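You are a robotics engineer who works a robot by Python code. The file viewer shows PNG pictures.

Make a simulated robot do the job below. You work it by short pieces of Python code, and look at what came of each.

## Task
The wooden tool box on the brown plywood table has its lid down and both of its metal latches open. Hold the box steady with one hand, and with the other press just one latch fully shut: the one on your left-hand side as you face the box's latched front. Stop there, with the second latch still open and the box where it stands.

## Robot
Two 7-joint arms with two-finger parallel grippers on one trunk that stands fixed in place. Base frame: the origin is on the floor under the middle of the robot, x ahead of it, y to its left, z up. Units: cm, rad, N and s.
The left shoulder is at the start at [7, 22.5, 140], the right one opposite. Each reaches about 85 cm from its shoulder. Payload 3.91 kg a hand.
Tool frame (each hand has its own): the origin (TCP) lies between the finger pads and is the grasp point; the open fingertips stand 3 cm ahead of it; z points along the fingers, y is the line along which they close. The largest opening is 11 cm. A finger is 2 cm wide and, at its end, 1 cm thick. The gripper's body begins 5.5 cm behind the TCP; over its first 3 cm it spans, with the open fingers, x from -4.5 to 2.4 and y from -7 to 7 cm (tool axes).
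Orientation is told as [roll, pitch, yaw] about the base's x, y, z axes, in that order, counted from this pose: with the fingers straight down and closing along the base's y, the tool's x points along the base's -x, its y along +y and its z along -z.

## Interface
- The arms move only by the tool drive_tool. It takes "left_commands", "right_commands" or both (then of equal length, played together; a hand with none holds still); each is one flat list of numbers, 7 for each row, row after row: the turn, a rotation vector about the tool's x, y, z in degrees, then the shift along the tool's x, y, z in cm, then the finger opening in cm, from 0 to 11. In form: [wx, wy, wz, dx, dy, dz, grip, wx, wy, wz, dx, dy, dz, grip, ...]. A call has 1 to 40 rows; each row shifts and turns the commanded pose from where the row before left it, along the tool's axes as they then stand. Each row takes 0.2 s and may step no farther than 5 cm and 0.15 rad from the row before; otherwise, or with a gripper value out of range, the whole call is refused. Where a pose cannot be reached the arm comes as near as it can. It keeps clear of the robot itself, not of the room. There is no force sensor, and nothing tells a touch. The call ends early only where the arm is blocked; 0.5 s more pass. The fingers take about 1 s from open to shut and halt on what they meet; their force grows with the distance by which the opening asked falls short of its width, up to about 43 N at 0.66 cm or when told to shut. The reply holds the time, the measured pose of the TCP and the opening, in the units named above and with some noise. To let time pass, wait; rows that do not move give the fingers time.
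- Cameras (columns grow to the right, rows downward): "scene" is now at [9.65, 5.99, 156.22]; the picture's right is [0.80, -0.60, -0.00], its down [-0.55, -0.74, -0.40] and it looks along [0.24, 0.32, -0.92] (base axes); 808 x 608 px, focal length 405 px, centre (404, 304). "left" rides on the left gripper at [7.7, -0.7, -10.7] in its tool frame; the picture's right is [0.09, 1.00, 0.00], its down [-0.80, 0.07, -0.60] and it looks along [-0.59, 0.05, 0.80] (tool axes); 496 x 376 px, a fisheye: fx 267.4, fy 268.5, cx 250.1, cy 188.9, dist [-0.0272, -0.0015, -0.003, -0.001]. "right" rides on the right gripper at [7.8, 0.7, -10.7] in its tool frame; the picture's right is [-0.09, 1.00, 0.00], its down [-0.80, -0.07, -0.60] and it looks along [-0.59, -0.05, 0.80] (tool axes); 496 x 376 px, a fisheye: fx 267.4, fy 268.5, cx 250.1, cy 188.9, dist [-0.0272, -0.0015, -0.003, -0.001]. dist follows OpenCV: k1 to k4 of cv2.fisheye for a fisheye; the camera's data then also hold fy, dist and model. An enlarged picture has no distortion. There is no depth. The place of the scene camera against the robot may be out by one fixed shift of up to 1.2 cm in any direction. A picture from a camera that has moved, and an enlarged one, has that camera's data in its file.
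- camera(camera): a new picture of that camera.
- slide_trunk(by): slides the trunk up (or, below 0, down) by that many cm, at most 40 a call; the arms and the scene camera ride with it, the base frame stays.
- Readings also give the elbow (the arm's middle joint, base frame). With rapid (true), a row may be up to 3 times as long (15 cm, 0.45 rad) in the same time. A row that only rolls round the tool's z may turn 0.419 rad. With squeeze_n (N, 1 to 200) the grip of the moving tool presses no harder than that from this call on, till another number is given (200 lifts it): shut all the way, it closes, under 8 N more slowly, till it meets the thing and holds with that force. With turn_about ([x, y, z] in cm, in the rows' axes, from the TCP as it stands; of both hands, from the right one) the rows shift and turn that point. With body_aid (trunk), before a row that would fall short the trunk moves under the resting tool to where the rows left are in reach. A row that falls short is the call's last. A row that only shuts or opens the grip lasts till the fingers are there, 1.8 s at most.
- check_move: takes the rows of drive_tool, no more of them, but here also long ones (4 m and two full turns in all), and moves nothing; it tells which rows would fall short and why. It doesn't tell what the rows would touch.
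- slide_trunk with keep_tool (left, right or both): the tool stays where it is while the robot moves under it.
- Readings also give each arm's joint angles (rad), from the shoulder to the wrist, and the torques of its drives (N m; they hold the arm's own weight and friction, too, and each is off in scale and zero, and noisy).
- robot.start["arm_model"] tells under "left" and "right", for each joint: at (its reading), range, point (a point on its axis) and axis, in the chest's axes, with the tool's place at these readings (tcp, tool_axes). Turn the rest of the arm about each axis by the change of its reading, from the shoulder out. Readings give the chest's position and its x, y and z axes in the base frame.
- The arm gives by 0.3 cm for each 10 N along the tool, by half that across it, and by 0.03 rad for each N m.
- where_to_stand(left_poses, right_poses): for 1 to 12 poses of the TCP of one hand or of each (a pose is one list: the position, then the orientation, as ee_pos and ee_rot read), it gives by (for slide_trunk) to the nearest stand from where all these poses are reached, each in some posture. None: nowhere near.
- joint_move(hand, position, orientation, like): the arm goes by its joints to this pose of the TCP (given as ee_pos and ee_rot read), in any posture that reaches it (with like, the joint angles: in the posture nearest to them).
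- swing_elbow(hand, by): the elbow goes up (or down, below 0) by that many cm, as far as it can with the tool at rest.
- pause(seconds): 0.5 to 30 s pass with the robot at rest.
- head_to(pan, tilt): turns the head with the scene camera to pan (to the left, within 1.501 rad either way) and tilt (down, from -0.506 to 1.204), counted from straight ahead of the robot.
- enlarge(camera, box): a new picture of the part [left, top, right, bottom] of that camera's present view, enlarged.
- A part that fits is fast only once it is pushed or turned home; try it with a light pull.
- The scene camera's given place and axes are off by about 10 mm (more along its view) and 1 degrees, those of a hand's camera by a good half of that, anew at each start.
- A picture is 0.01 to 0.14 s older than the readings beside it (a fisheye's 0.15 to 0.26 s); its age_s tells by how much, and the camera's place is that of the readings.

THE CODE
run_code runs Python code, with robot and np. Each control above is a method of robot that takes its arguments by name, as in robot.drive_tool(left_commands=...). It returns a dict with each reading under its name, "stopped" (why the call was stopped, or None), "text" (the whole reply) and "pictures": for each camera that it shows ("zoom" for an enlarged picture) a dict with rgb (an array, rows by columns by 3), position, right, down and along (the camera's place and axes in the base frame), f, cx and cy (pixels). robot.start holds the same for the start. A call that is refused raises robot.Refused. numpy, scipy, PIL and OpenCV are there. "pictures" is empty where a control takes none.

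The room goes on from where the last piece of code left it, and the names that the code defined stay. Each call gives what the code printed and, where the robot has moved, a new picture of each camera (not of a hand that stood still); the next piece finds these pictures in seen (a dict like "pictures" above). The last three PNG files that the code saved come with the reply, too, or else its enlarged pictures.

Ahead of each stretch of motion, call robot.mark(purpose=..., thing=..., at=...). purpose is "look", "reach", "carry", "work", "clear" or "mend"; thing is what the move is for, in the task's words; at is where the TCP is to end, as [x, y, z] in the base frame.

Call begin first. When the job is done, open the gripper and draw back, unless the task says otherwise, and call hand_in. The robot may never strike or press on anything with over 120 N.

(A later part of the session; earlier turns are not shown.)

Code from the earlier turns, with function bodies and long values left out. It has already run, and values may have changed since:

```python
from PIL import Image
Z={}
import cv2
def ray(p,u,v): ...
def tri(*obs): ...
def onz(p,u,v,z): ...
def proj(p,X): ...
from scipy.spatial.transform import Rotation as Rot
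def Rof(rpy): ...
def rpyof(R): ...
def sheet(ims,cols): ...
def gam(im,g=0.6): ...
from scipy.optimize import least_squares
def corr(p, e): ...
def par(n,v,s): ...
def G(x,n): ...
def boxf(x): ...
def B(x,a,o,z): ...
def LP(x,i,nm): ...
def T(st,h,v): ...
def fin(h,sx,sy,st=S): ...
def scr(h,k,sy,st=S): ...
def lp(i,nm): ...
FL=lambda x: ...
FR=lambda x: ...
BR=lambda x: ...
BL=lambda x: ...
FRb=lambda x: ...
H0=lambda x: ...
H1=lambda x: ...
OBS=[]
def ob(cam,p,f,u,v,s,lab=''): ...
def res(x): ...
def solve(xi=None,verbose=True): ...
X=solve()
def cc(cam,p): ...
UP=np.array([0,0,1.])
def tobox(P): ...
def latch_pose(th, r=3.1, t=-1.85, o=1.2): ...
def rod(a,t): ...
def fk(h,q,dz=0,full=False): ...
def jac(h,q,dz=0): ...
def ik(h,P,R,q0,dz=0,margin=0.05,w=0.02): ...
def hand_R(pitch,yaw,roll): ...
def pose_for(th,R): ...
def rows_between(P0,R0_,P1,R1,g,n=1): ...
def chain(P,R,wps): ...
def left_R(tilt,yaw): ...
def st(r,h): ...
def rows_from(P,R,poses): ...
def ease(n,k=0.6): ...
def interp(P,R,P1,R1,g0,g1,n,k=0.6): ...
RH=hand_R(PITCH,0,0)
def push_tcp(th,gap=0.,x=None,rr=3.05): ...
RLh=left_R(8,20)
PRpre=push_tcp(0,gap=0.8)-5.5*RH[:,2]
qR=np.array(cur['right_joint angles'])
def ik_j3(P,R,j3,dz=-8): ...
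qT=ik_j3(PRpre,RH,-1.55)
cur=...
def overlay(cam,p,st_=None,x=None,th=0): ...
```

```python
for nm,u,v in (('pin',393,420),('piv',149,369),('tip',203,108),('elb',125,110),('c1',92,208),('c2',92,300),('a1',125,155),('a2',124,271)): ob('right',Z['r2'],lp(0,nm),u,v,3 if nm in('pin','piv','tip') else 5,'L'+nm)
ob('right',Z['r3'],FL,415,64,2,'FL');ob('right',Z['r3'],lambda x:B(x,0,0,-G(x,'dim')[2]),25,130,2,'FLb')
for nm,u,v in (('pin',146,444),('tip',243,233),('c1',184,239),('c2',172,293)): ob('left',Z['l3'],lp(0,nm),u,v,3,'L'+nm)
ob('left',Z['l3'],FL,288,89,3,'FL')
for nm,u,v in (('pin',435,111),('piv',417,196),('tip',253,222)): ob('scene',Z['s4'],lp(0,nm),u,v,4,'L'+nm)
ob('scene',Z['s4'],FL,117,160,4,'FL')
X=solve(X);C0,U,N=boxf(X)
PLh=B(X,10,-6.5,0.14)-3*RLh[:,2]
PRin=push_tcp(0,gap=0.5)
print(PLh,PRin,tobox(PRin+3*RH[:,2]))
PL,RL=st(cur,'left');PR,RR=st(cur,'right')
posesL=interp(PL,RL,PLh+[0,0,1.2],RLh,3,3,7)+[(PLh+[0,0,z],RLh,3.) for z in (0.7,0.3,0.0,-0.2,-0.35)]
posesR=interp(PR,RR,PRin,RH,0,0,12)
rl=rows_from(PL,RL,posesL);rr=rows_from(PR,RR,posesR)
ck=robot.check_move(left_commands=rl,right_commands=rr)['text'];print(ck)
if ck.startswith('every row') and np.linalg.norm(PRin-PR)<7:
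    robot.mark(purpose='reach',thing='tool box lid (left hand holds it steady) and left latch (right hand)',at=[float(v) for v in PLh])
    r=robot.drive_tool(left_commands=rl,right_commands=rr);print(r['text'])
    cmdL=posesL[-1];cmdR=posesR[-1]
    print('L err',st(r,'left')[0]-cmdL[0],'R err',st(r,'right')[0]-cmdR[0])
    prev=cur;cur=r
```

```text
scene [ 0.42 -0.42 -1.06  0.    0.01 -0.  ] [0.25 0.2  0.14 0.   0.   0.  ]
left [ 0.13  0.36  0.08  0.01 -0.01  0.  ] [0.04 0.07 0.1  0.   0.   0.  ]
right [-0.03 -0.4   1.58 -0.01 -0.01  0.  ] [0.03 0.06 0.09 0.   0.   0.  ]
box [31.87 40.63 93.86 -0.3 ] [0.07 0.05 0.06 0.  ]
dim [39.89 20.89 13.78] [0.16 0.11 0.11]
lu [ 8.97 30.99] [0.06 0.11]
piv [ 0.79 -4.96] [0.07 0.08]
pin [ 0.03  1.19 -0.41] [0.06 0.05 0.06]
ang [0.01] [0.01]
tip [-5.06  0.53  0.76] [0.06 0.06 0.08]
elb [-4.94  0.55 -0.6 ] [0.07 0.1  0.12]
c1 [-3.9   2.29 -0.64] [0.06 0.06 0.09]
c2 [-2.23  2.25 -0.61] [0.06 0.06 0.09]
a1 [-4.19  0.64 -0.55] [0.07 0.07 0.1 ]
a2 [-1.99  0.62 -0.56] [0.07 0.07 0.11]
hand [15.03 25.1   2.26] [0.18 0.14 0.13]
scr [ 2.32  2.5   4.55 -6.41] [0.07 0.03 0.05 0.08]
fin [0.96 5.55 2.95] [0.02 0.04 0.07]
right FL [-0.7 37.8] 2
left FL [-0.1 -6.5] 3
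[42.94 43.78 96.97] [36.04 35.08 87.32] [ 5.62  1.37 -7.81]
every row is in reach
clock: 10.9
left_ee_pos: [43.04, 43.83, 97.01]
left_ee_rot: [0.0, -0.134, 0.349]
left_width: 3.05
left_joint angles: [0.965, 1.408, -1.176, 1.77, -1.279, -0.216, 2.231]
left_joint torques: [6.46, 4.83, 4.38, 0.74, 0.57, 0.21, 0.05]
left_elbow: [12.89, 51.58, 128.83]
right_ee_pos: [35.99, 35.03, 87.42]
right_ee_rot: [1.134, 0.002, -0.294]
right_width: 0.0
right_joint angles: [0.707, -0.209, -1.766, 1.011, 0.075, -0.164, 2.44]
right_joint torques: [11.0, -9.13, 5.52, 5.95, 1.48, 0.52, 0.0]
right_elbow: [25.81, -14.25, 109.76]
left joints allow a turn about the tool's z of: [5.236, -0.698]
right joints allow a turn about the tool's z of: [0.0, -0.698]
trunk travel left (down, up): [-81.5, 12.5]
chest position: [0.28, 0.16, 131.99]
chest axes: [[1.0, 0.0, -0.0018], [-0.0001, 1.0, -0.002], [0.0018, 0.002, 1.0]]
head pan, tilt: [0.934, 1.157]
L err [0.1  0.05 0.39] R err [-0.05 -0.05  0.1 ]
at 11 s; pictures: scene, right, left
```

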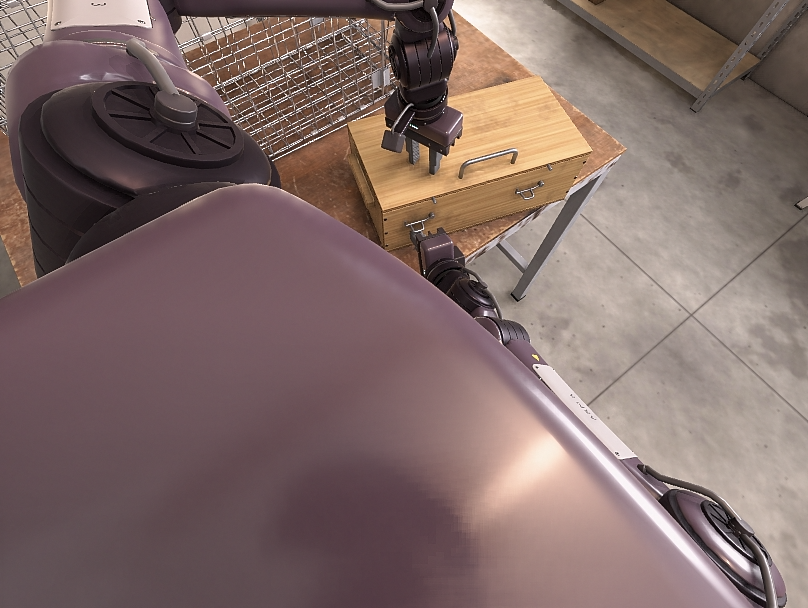

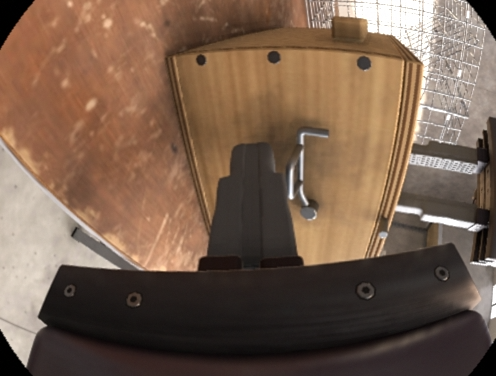

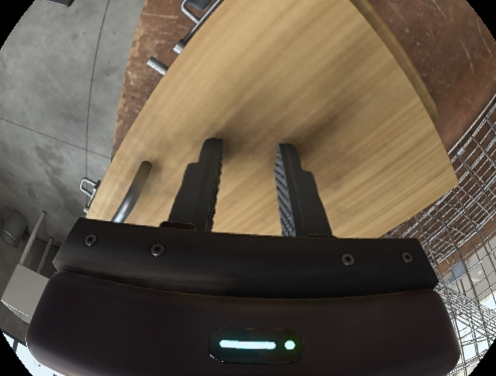

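```python
OBS[:]=[o for o in OBS if not (o[0]=='right' and o[5]=='FL')]
X=solve(X,verbose=False);C0,U,N=boxf(X)
print({n:G(X,n) for n in ('box','piv','pin','c1','c2','tip','elb')})
Z['r4']=robot.enlarge(camera='right',box=[240,100,400,260])['pictures']['zoom']
Z['s5']=robot.enlarge(camera='scene',box=[385,190,465,260])['pictures']['zoom']
Image.fromarray(sheet([gam(Z['r4']['rgb'],.8),overlay('right',Z['r4'])],2)).save('a.png')
Image.fromarray(overlay('scene',Z['s5'])).save('b.png')
for th in range(0,100,10): print(th,tobox(push_tcp(th)+3*RH[:,2]))
```

```text
{'box': array([31.92, 40.63, 93.77, -0.3 ]), 'piv': array([ 0.79, -4.87]), 'pin': array([ 0.03,  1.2 , -0.32]), 'c1': array([-3.89,  2.29, -0.64]), 'c2': array([-2.22,  2.26, -0.61]), 'tip': array([-5.06,  0.53,  0.76]), 'elb': array([-4.94,  0.55, -0.6 ])}
0 [ 5.57  1.37 -7.22]
10 [ 5.3   1.37 -6.7 ]
20 [ 5.11  1.37 -6.13]
30 [ 5.04  1.37 -5.51]
40 [ 5.08  1.37 -4.87]
50 [ 5.25  1.37 -4.24]
60 [ 5.55  1.37 -3.65]
70 [ 5.97  1.37 -3.11]
80 [ 6.5   1.37 -2.67]
90 [ 7.1   1.37 -2.35]
at 11 s; pictures: a.png, b.png
```

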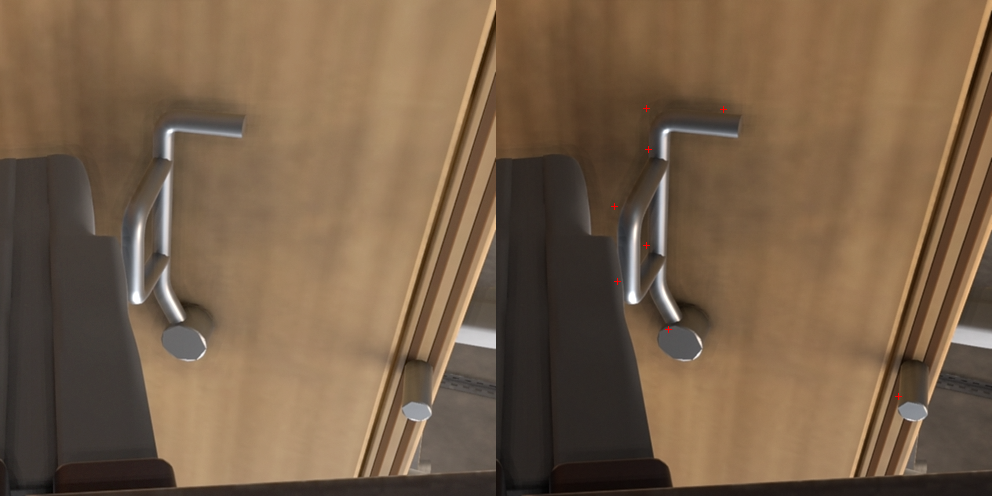

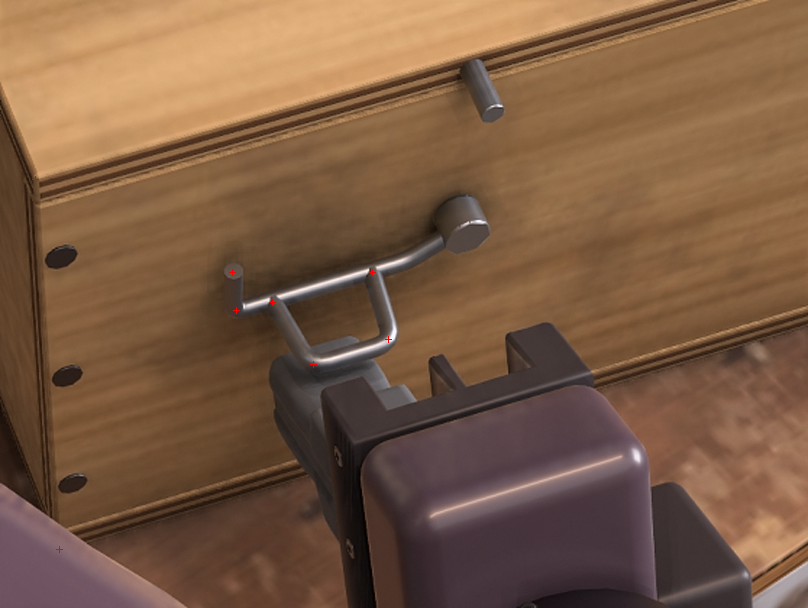

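```python
OFF=0.1*U+0.15*UP
ths=[0,5,12,20,29,38,47,56,64,71,77,82,85]
posesR=[(push_tcp(t)+OFF,RH,0.) for t in ths]
posesL=[(cmdL[0]+[0,0,-0.15],RLh,3.)]*len(ths)
rl=rows_from(cmdL[0],cmdL[1],posesL);rr=rows_from(cmdR[0],cmdR[1],posesR)
ck=robot.check_move(left_commands=rl,right_commands=rr)['text'];print(ck)
if ck.startswith('every row'):
    robot.mark(purpose='work',thing='left latch of the tool box',at=[float(v) for v in posesR[-1][0]])
    r=robot.drive_tool(left_commands=rl,right_commands=rr);print(r['text'])
    cmdL=posesL[-1];cmdR=posesR[-1]
    print('L err',st(r,'left')[0]-cmdL[0],'R err',st(r,'right')[0]-cmdR[0])
    prev=cur;cur=r
    Z['r5']=robot.enlarge(camera='right',box=[170,80,340,250])['pictures']['zoom']
    Z['s6']=robot.enlarge(camera='scene',box=[390,175,470,245])['pictures']['zoom']
    Z['l5']=robot.enlarge(camera='left',box=[120,0,220,100])['pictures']['zoom']
```

```text
every row is in reach
clock: 13.8
left_ee_pos: [43.04, 43.83, 97.01]
left_ee_rot: [0.0, -0.135, 0.348]
left_width: 3.05
left_joint angles: [0.963, 1.408, -1.176, 1.768, -1.278, -0.216, 2.229]
left_joint torques: [5.97, 4.3, 4.02, 0.83, 0.5, 0.21, 0.08]
left_elbow: [13.15, 51.89, 128.86]
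right_ee_pos: [37.18, 34.62, 92.79]
right_ee_rot: [1.134, 0.0, -0.294]
right_width: 0.0
right_joint angles: [0.787, -0.14, -1.691, 1.196, -0.016, -0.269, 2.47]
right_joint torques: [11.9, -8.87, 6.72, 5.96, 1.53, 0.49, 0.07]
right_elbow: [27.93, -16.43, 111.22]
left joints allow a turn about the tool's z of: [5.236, -0.698]
right joints allow a turn about the tool's z of: [0.873, -1.571]
trunk travel left (down, up): [-81.5, 12.5]
chest position: [0.19, 0.3, 132.08]
chest axes: [[1.0, 0.0, -0.0017], [0.0, 1.0, -0.0017], [0.0017, 0.0017, 1.0]]
head pan, tilt: [0.934, 1.157]
L err [0.1  0.05 0.54] R err [-0.13 -0.09  0.1 ]
at 14 s; pictures: scene, right, 090_zoom.png, 091_zoom.png, 092_zoom.png
```

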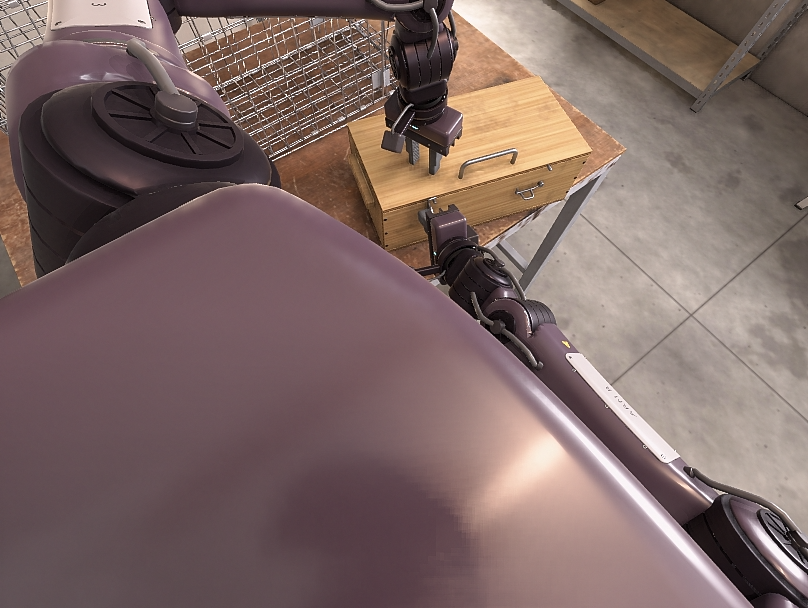

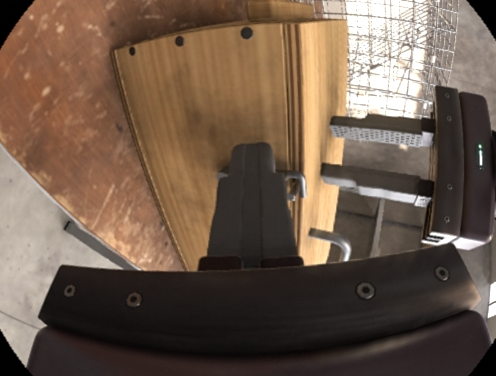

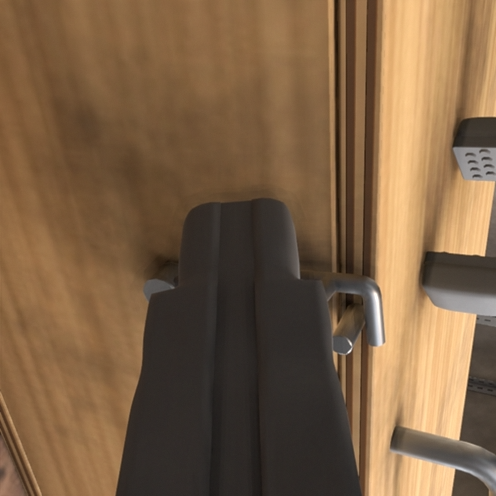

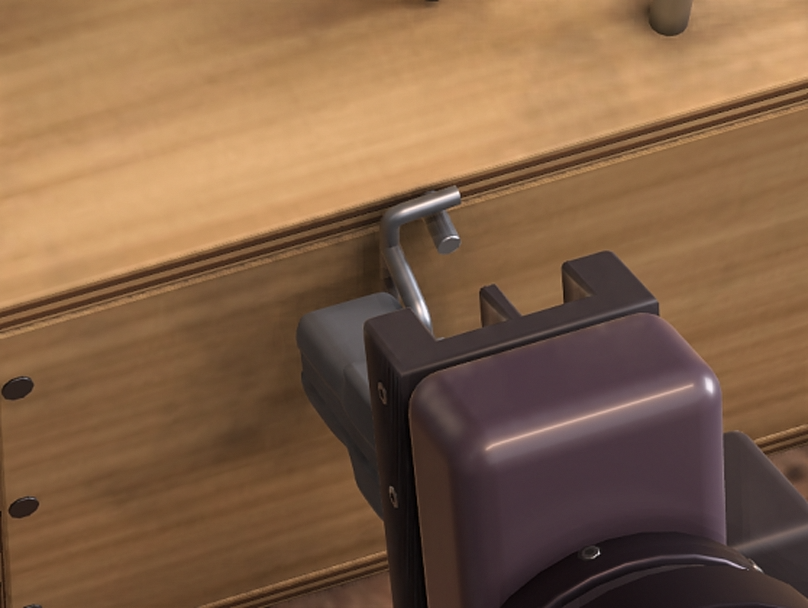

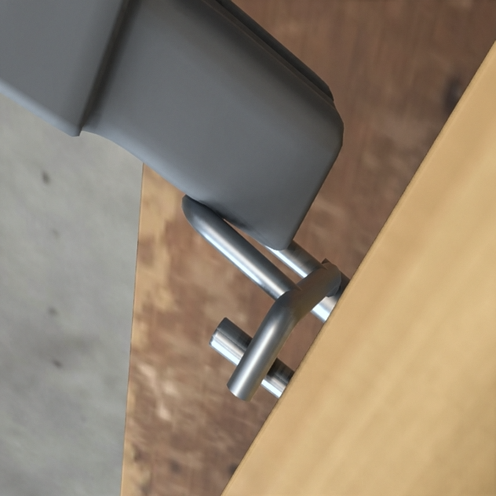

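```python
def LPa(nm,th,x=None):
    x=X if x is None else x
    q=G(x,nm);t=np.radians(th)
    return B(x,G(x,'lu')[0]+q[0]*np.cos(t)+q[2]*np.sin(t),q[1],G(x,'piv')[1]-q[0]*np.sin(t)+q[2]*np.cos(t))
def angle(cam,p,tip,pin):
    q=cc(cam,p);d=np.array(pin)-proj(q,LP(X,0,'pin'))
    ths=np.arange(60,110,0.1);e=[np.linalg.norm(proj(q,LPa('tip',t))+d-tip) for t in ths]
    return round(ths[int(np.argmin(e))],1),round(min(e),1),d
print(angle('left',Z['l5'],(238,393),(217,336)))
print(angle('scene',Z['s6'],(459,196),(449,243)))
print(angle('right',Z['r5'],(377,343),(342,345)))
def force(h,r_,r0):
    q=np.array(r_[h+'_joint angles']);_,_,J=jac(h,q,-8)
    dt=np.array(r_[h+'_joint torques'])-np.array(r0[h+'_joint torques'])
    return np.linalg.lstsq(J[:3].T/100,dt,rcond=None)[0]
```

```text
(np.float64(85.0), np.float64(0.3), array([-11.7 ,   1.32]))
(np.float64(86.4), np.float64(2.6), array([ 1.74, -1.9 ]))
(np.float64(85.2), np.float64(0.6), array([1.68, 9.69]))
at 14 s; pictures: none, as the robot has not moved
```

```python
posesR=[(cmdR[0]+d*U+0.1*d*UP,RH,0.) for d in (0.2,0.38,0.52)]
robot.mark(purpose='work',thing='left latch of the tool box',at=[float(v) for v in posesR[-1][0]])
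r=robot.drive_tool(right_commands=rows_from(cmdR[0],cmdR[1],posesR));print(r['text'])
cmdR=posesR[-1]
print('L err',st(r,'left')[0]-cmdL[0],'R err',st(r,'right')[0]-cmdR[0],'moved',(st(r,'right')[0]-st(cur,'right')[0])@U,'dF',force('right',r,cur))
prev=cur;cur=r
Z['r6']=robot.enlarge(camera='right',box=[170,80,340,250])['pictures']['zoom']
Z['s7']=robot.enlarge(camera='scene',box=[390,175,470,245])['pictures']['zoom']
Z['l6']=robot.enlarge(camera='left',box=[120,0,220,100])['pictures']['zoom']
```

```text
clock: 14.6
left_ee_pos: [43.03, 43.83, 97.01]
left_ee_rot: [0.0, -0.137, 0.348]
left_width: 3.05
left_joint angles: [0.963, 1.408, -1.176, 1.768, -1.276, -0.218, 2.229]
left_joint torques: [5.88, 4.09, 3.88, 0.18, 0.24, 0.26, 0.08]
left_elbow: [13.15, 51.89, 128.86]
right_ee_pos: [37.54, 34.52, 92.78]
right_ee_rot: [1.137, 0.001, -0.293]
right_width: 0.0
right_joint angles: [0.789, -0.138, -1.686, 1.192, -0.024, -0.258, 2.471]
right_joint torques: [13.07, -6.62, 7.71, 4.35, 1.93, 0.19, 0.05]
right_elbow: [27.72, -16.54, 111.3]
right joints allow a turn about the tool's z of: [0.873, -1.571]
trunk travel left (down, up): [-81.5, 12.5]
chest position: [0.14, 0.3, 132.08]
chest axes: [[1.0, 0.0001, -0.0013], [-0.0001, 1.0, -0.0018], [0.0013, 0.0018, 1.0]]
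head pan, tilt: [0.934, 1.157]
L err [0.09 0.05 0.54] R err [-0.27 -0.04  0.04] moved 0.3735144047468749 dF [ 3.02 -2.07  0.04]
at 15 s; pictures: scene, 095_zoom.png, 096_zoom.png, 097_zoom.png
```

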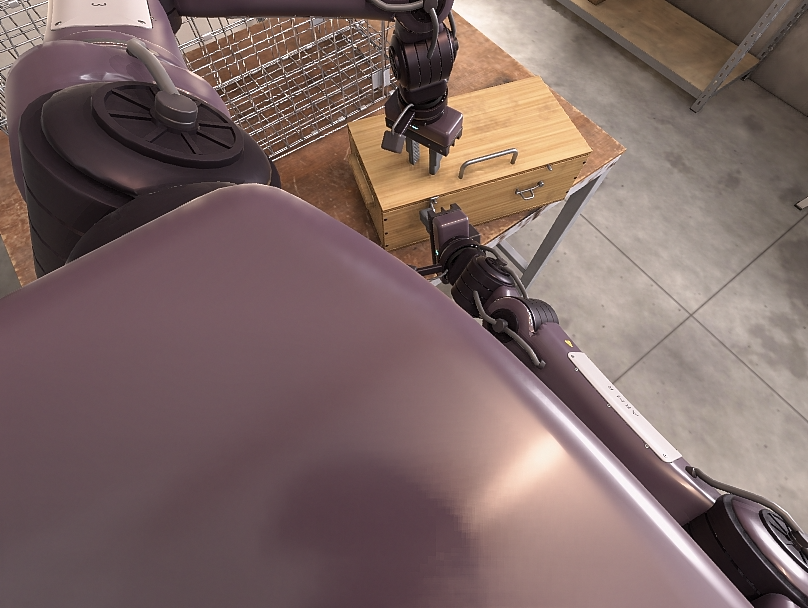

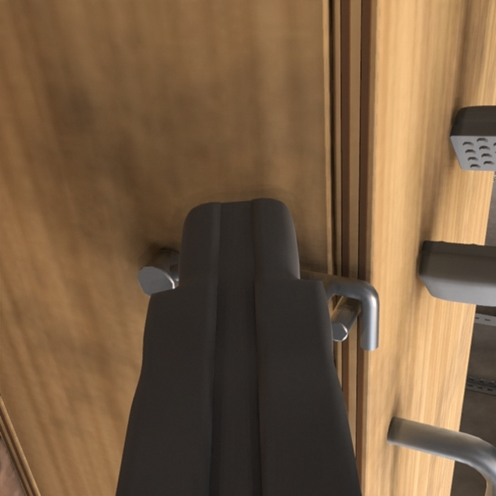

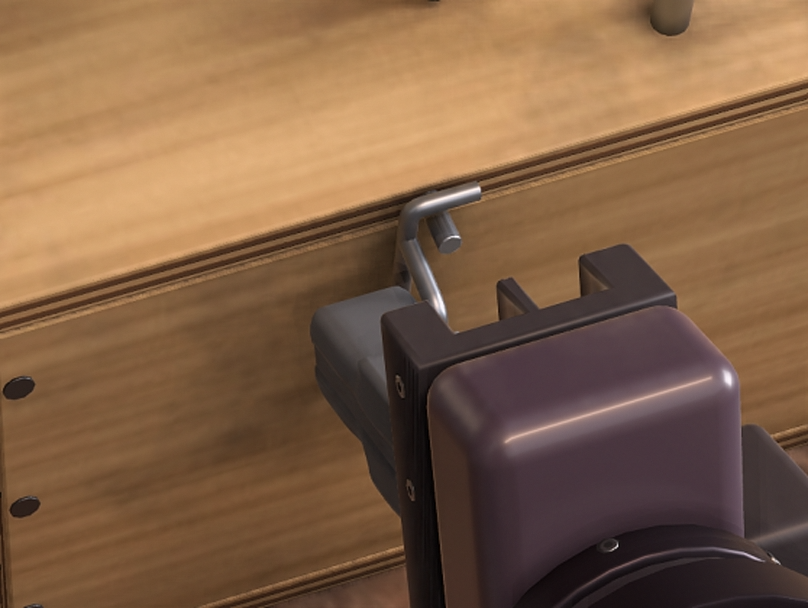

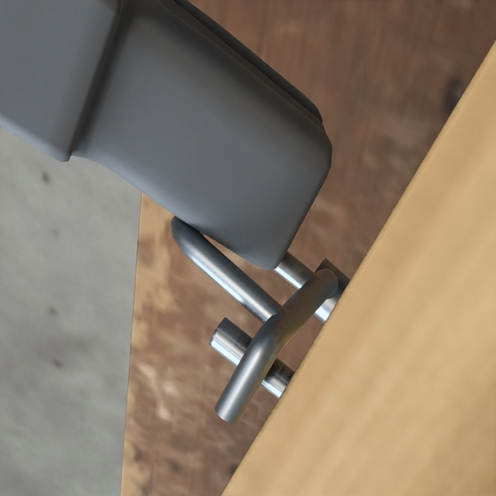

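```python
print(angle('left',Z['l6'],(224,416),(217,336)))
print(angle('scene',Z['s7'],(480,191),(450,243)))
print(angle('right',Z['r6'],(369,347),(338,332)))
```

```text
(np.float64(90.5), np.float64(1.1), array([-6.55,  5.21]))
(np.float64(91.2), np.float64(1.6), array([ 0.92, -1.51]))
(np.float64(90.4), np.float64(1.1), array([ 0.34, 12.38]))
at 15 s; pictures: none, as the robot has not moved
```

```python
posesR=[(cmdR[0]+d*U,RH,0.) for d in (0.1,0.2)]
robot.mark(purpose='work',thing='left latch of the tool box',at=[float(v) for v in posesR[-1][0]])
r=robot.drive_tool(right_commands=rows_from(cmdR[0],cmdR[1],posesR));print(r['text'])
cmdR=posesR[-1]
print('L err',st(r,'left')[0]-cmdL[0],'R err',st(r,'right')[0]-cmdR[0],'moved',(st(r,'right')[0]-st(cur,'right')[0])@U,'dF',force('right',r,cur))
prev=cur;cur=r
Z['s8']=robot.enlarge(camera='scene',box=[390,175,470,245])['pictures']['zoom']
Z['l7']=robot.enlarge(camera='left',box=[120,0,220,100])['pictures']['zoom']
Image.fromarray(sheet([Z['l6']['rgb'],Z['l7']['rgb']],2)).save('a.png')
Image.fromarray(Z['s8']['rgb']).save('b.png')
```

```text
clock: 15.1
left_ee_pos: [43.04, 43.83, 97.01]
left_ee_rot: [0.0, -0.137, 0.348]
left_width: 3.05
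left_joint angles: [0.965, 1.407, -1.176, 1.768, -1.278, -0.218, 2.229]
left_joint torques: [5.78, 4.29, 3.6, 0.27, 0.17, 0.18, 0.09]
left_elbow: [12.88, 51.51, 128.91]
right_ee_pos: [37.54, 34.52, 92.77]
right_ee_rot: [1.133, -0.002, -0.29]
right_width: 0.0
right_joint angles: [0.791, -0.138, -1.686, 1.192, -0.026, -0.26, 2.47]
right_joint torques: [14.07, -5.14, 7.58, 3.28, 2.41, -0.35, -0.04]
right_elbow: [27.78, -16.31, 111.25]
right joints allow a turn about the tool's z of: [0.873, -1.571]
trunk travel left (down, up): [-81.5, 12.5]
chest position: [0.16, 0.27, 132.12]
chest axes: [[1.0, 0.0003, -0.0011], [-0.0003, 1.0, -0.002], [0.0011, 0.002, 1.0]]
head pan, tilt: [0.934, 1.157]
L err [0.1  0.05 0.54] R err [-0.46  0.02  0.03] moved 0.0 dF [ 1.87 -1.26 -0.42]
at 15 s; pictures: scene, a.png, b.png
```

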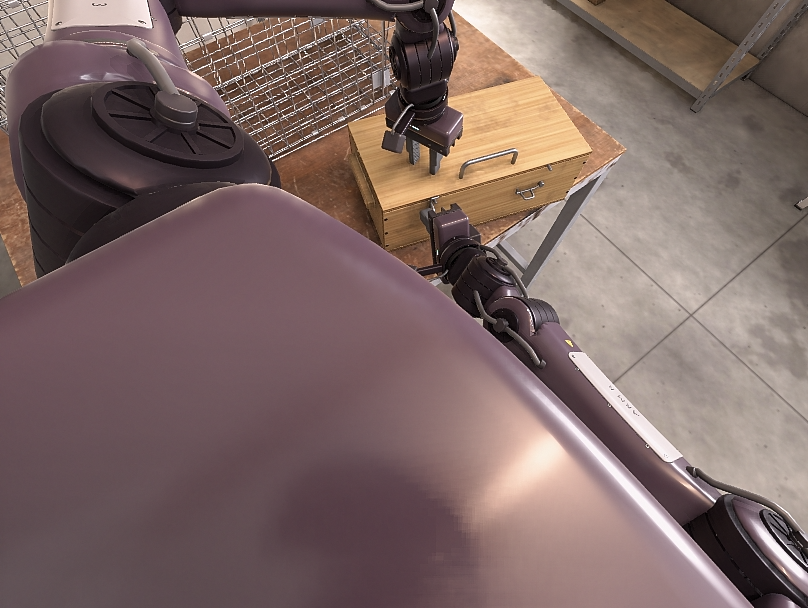

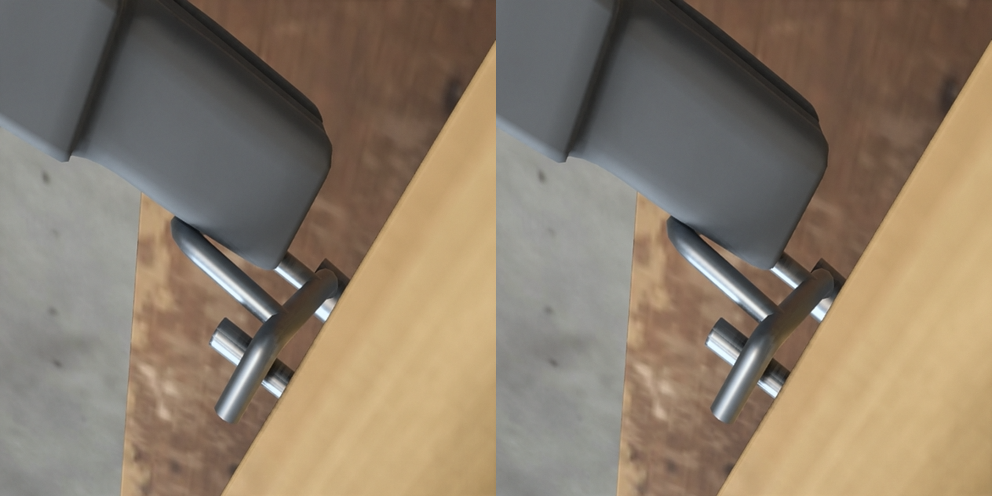

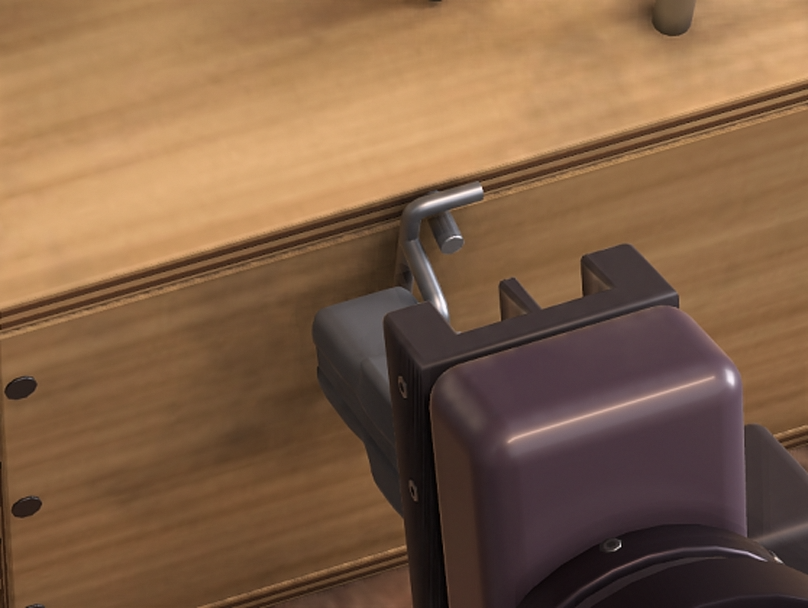

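```python
P0=cmdR[0];zR=RH[:,2]
offR=[(-0.6,0,0),(-1.2,0.4,0),(-1.5,1.5,0),(-1.4,3.2,0),(-1.0,5.2,0),(-0.5,7.2,11),(0,8.8,11),(0.4,10,11),(0.6,10.7,11),(0.7,11,11),(0.7,11,11),(0.7,11,11)]
posesR=[(P0+a*U-b*zR,RH,float(g)) for a,b,g in offR]
lift=[0,0,0,0.5,1.5,3.2,5.2,7.0,8.5,9.5,10.0,10.2]
posesL=[(cmdL[0]+[0,0,z],left_R(8+12*max(0,z-1.5)/8.7,20),3. if z<6 else 11.) for z in lift]
rl=rows_from(cmdL[0],cmdL[1],posesL);rr=rows_from(cmdR[0],cmdR[1],posesR)
ck=robot.check_move(left_commands=rl,right_commands=rr)['text'];print(ck)
if ck.startswith('every row'):
    robot.mark(purpose='clear',thing='tool box and its left latch',at=[float(v) for v in posesR[-1][0]])
    r=robot.drive_tool(left_commands=rl,right_commands=rr);print(r['text'])
    cmdL=posesL[-1];cmdR=posesR[-1];prev=cur;cur=r
    Z['s9']=robot.enlarge(camera='scene',box=[335,60,615,270])['pictures']['zoom']
    Z['s10']=robot.enlarge(camera='scene',box=[390,175,470,245])['pictures']['zoom']
    Z['r9']=robot.enlarge(camera='right',box=[160,60,320,220])['pictures']['zoom']
```

```text
every row is in reach
clock: 18.4
left_ee_pos: [42.87, 43.78, 106.66]
left_ee_rot: [-0.007, -0.345, 0.35]
left_width: 11.01
left_joint angles: [1.044, 1.607, -1.058, 2.046, -1.297, -0.234, 2.335]
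left_joint torques: [7.71, 5.41, 7.95, -0.04, 0.4, -0.3, 0.1]
left_elbow: [8.33, 52.63, 132.57]
right_ee_pos: [35.63, 24.72, 97.45]
right_ee_rot: [1.128, -0.007, -0.301]
right_width: 11.0
right_joint angles: [0.843, 0.229, -1.674, 1.709, -0.042, -0.419, 2.484]
right_joint torques: [11.78, -4.78, 7.25, 6.01, 1.51, 0.52, 0.02]
right_elbow: [29.27, -27.28, 112.3]
left joints allow a turn about the tool's z of: [5.236, -0.524]
right joints allow a turn about the tool's z of: [1.396, -6.283]
trunk travel left (down, up): [-81.5, 12.5]
chest position: [0.44, 0.25, 132.06]
chest axes: [[1.0, 0.0, -0.003], [0.0, 1.0, -0.0022], [0.003, 0.0022, 1.0]]
head pan, tilt: [0.934, 1.157]
at 18 s; pictures: scene, right, left, 105_zoom.png, 106_zoom.png, 107_zoom.png
```

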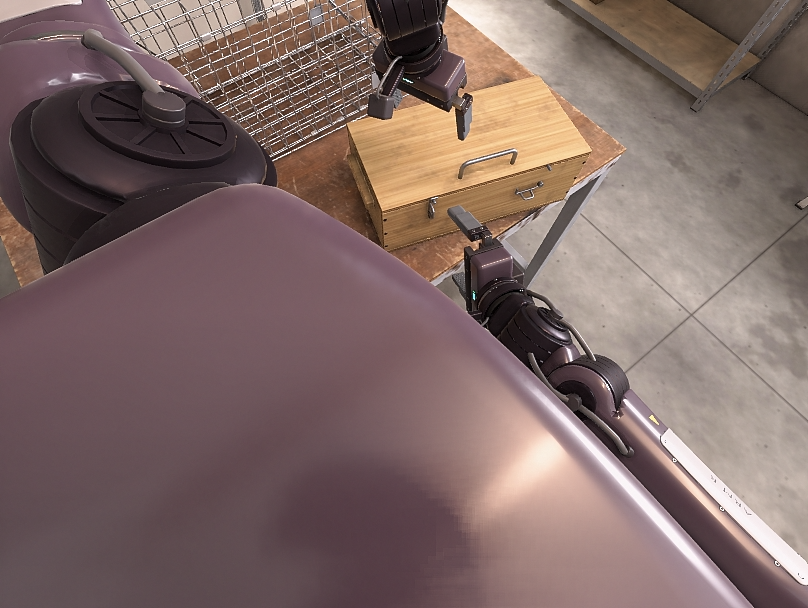

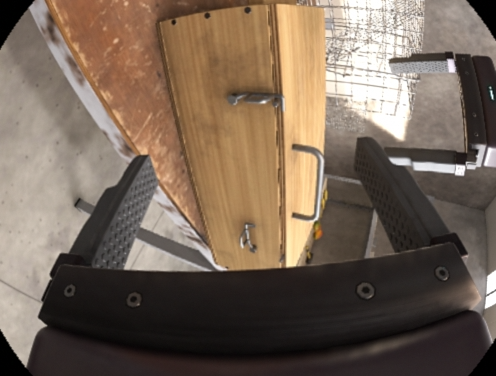

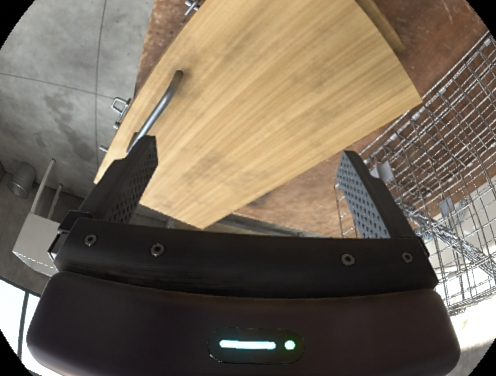

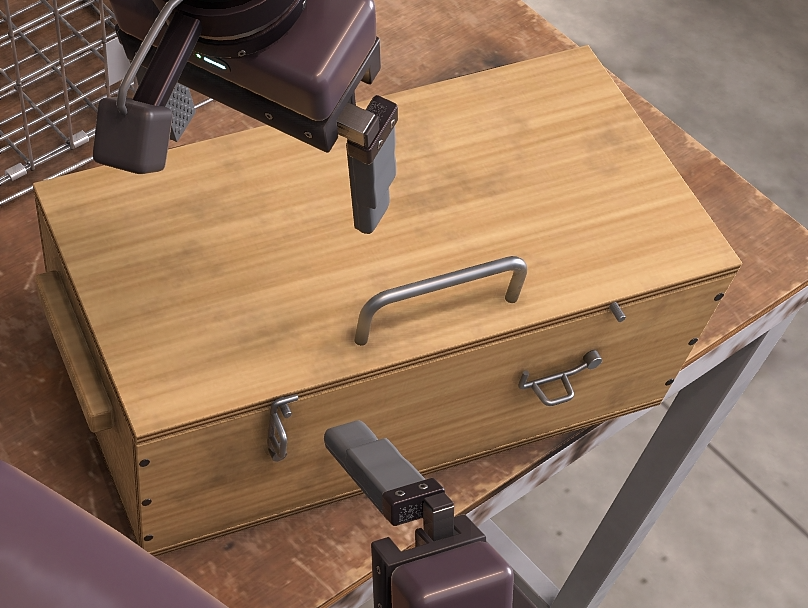

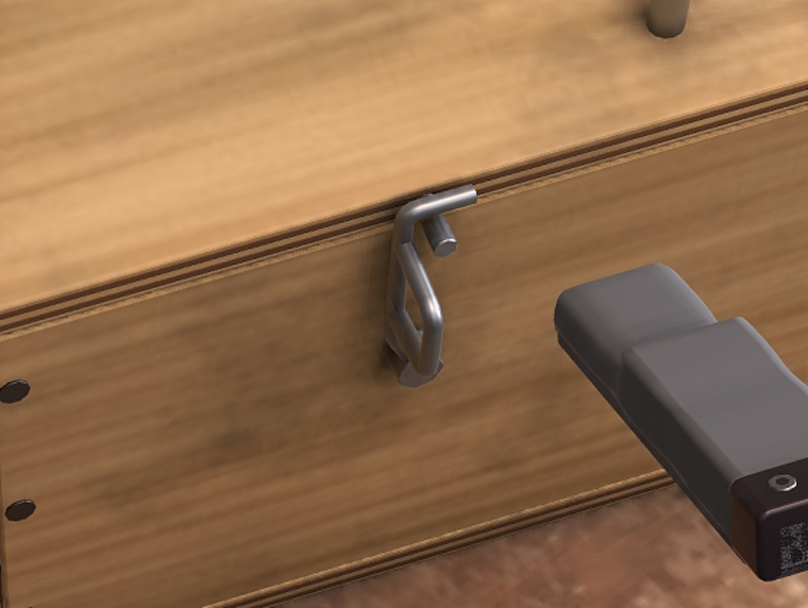

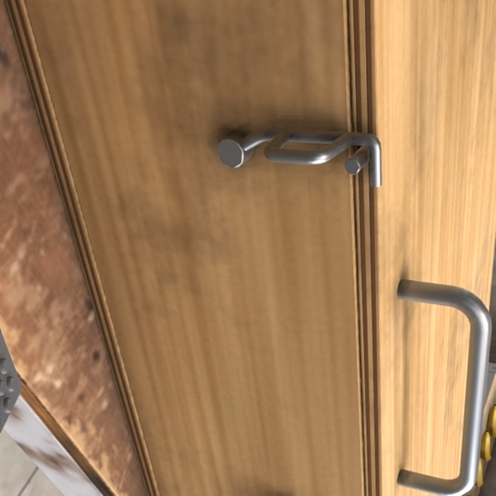

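```python
print('latch',angle('scene',Z['s10'],(475,194),(445,246)))
q=cc('scene',Z['s9'])
for f,uv in ((FL,(136,437)),(FR,(741,264)),(BR,(589,45)),(BL,(34,183))):
    print(onz(q,*uv,G(X,'box')[2])-f(X))
print('right latch tip, predicted if still open',proj(q,LP(X,1,'tip')))
```

```text
latch (np.float64(91.2), np.float64(1.7), array([ 1.19, -1.56]))
[0.02 0.   0.  ]
[0.04 0.05 0.  ]
[ 0.16 -0.01  0.  ]
[0.06 0.05 0.  ]
right latch tip, predicted if still open [525.65 373.19]
at 18 s; pictures: none, as the robot has not moved
```

Request:
hand_in()

```text
Handed in.
```

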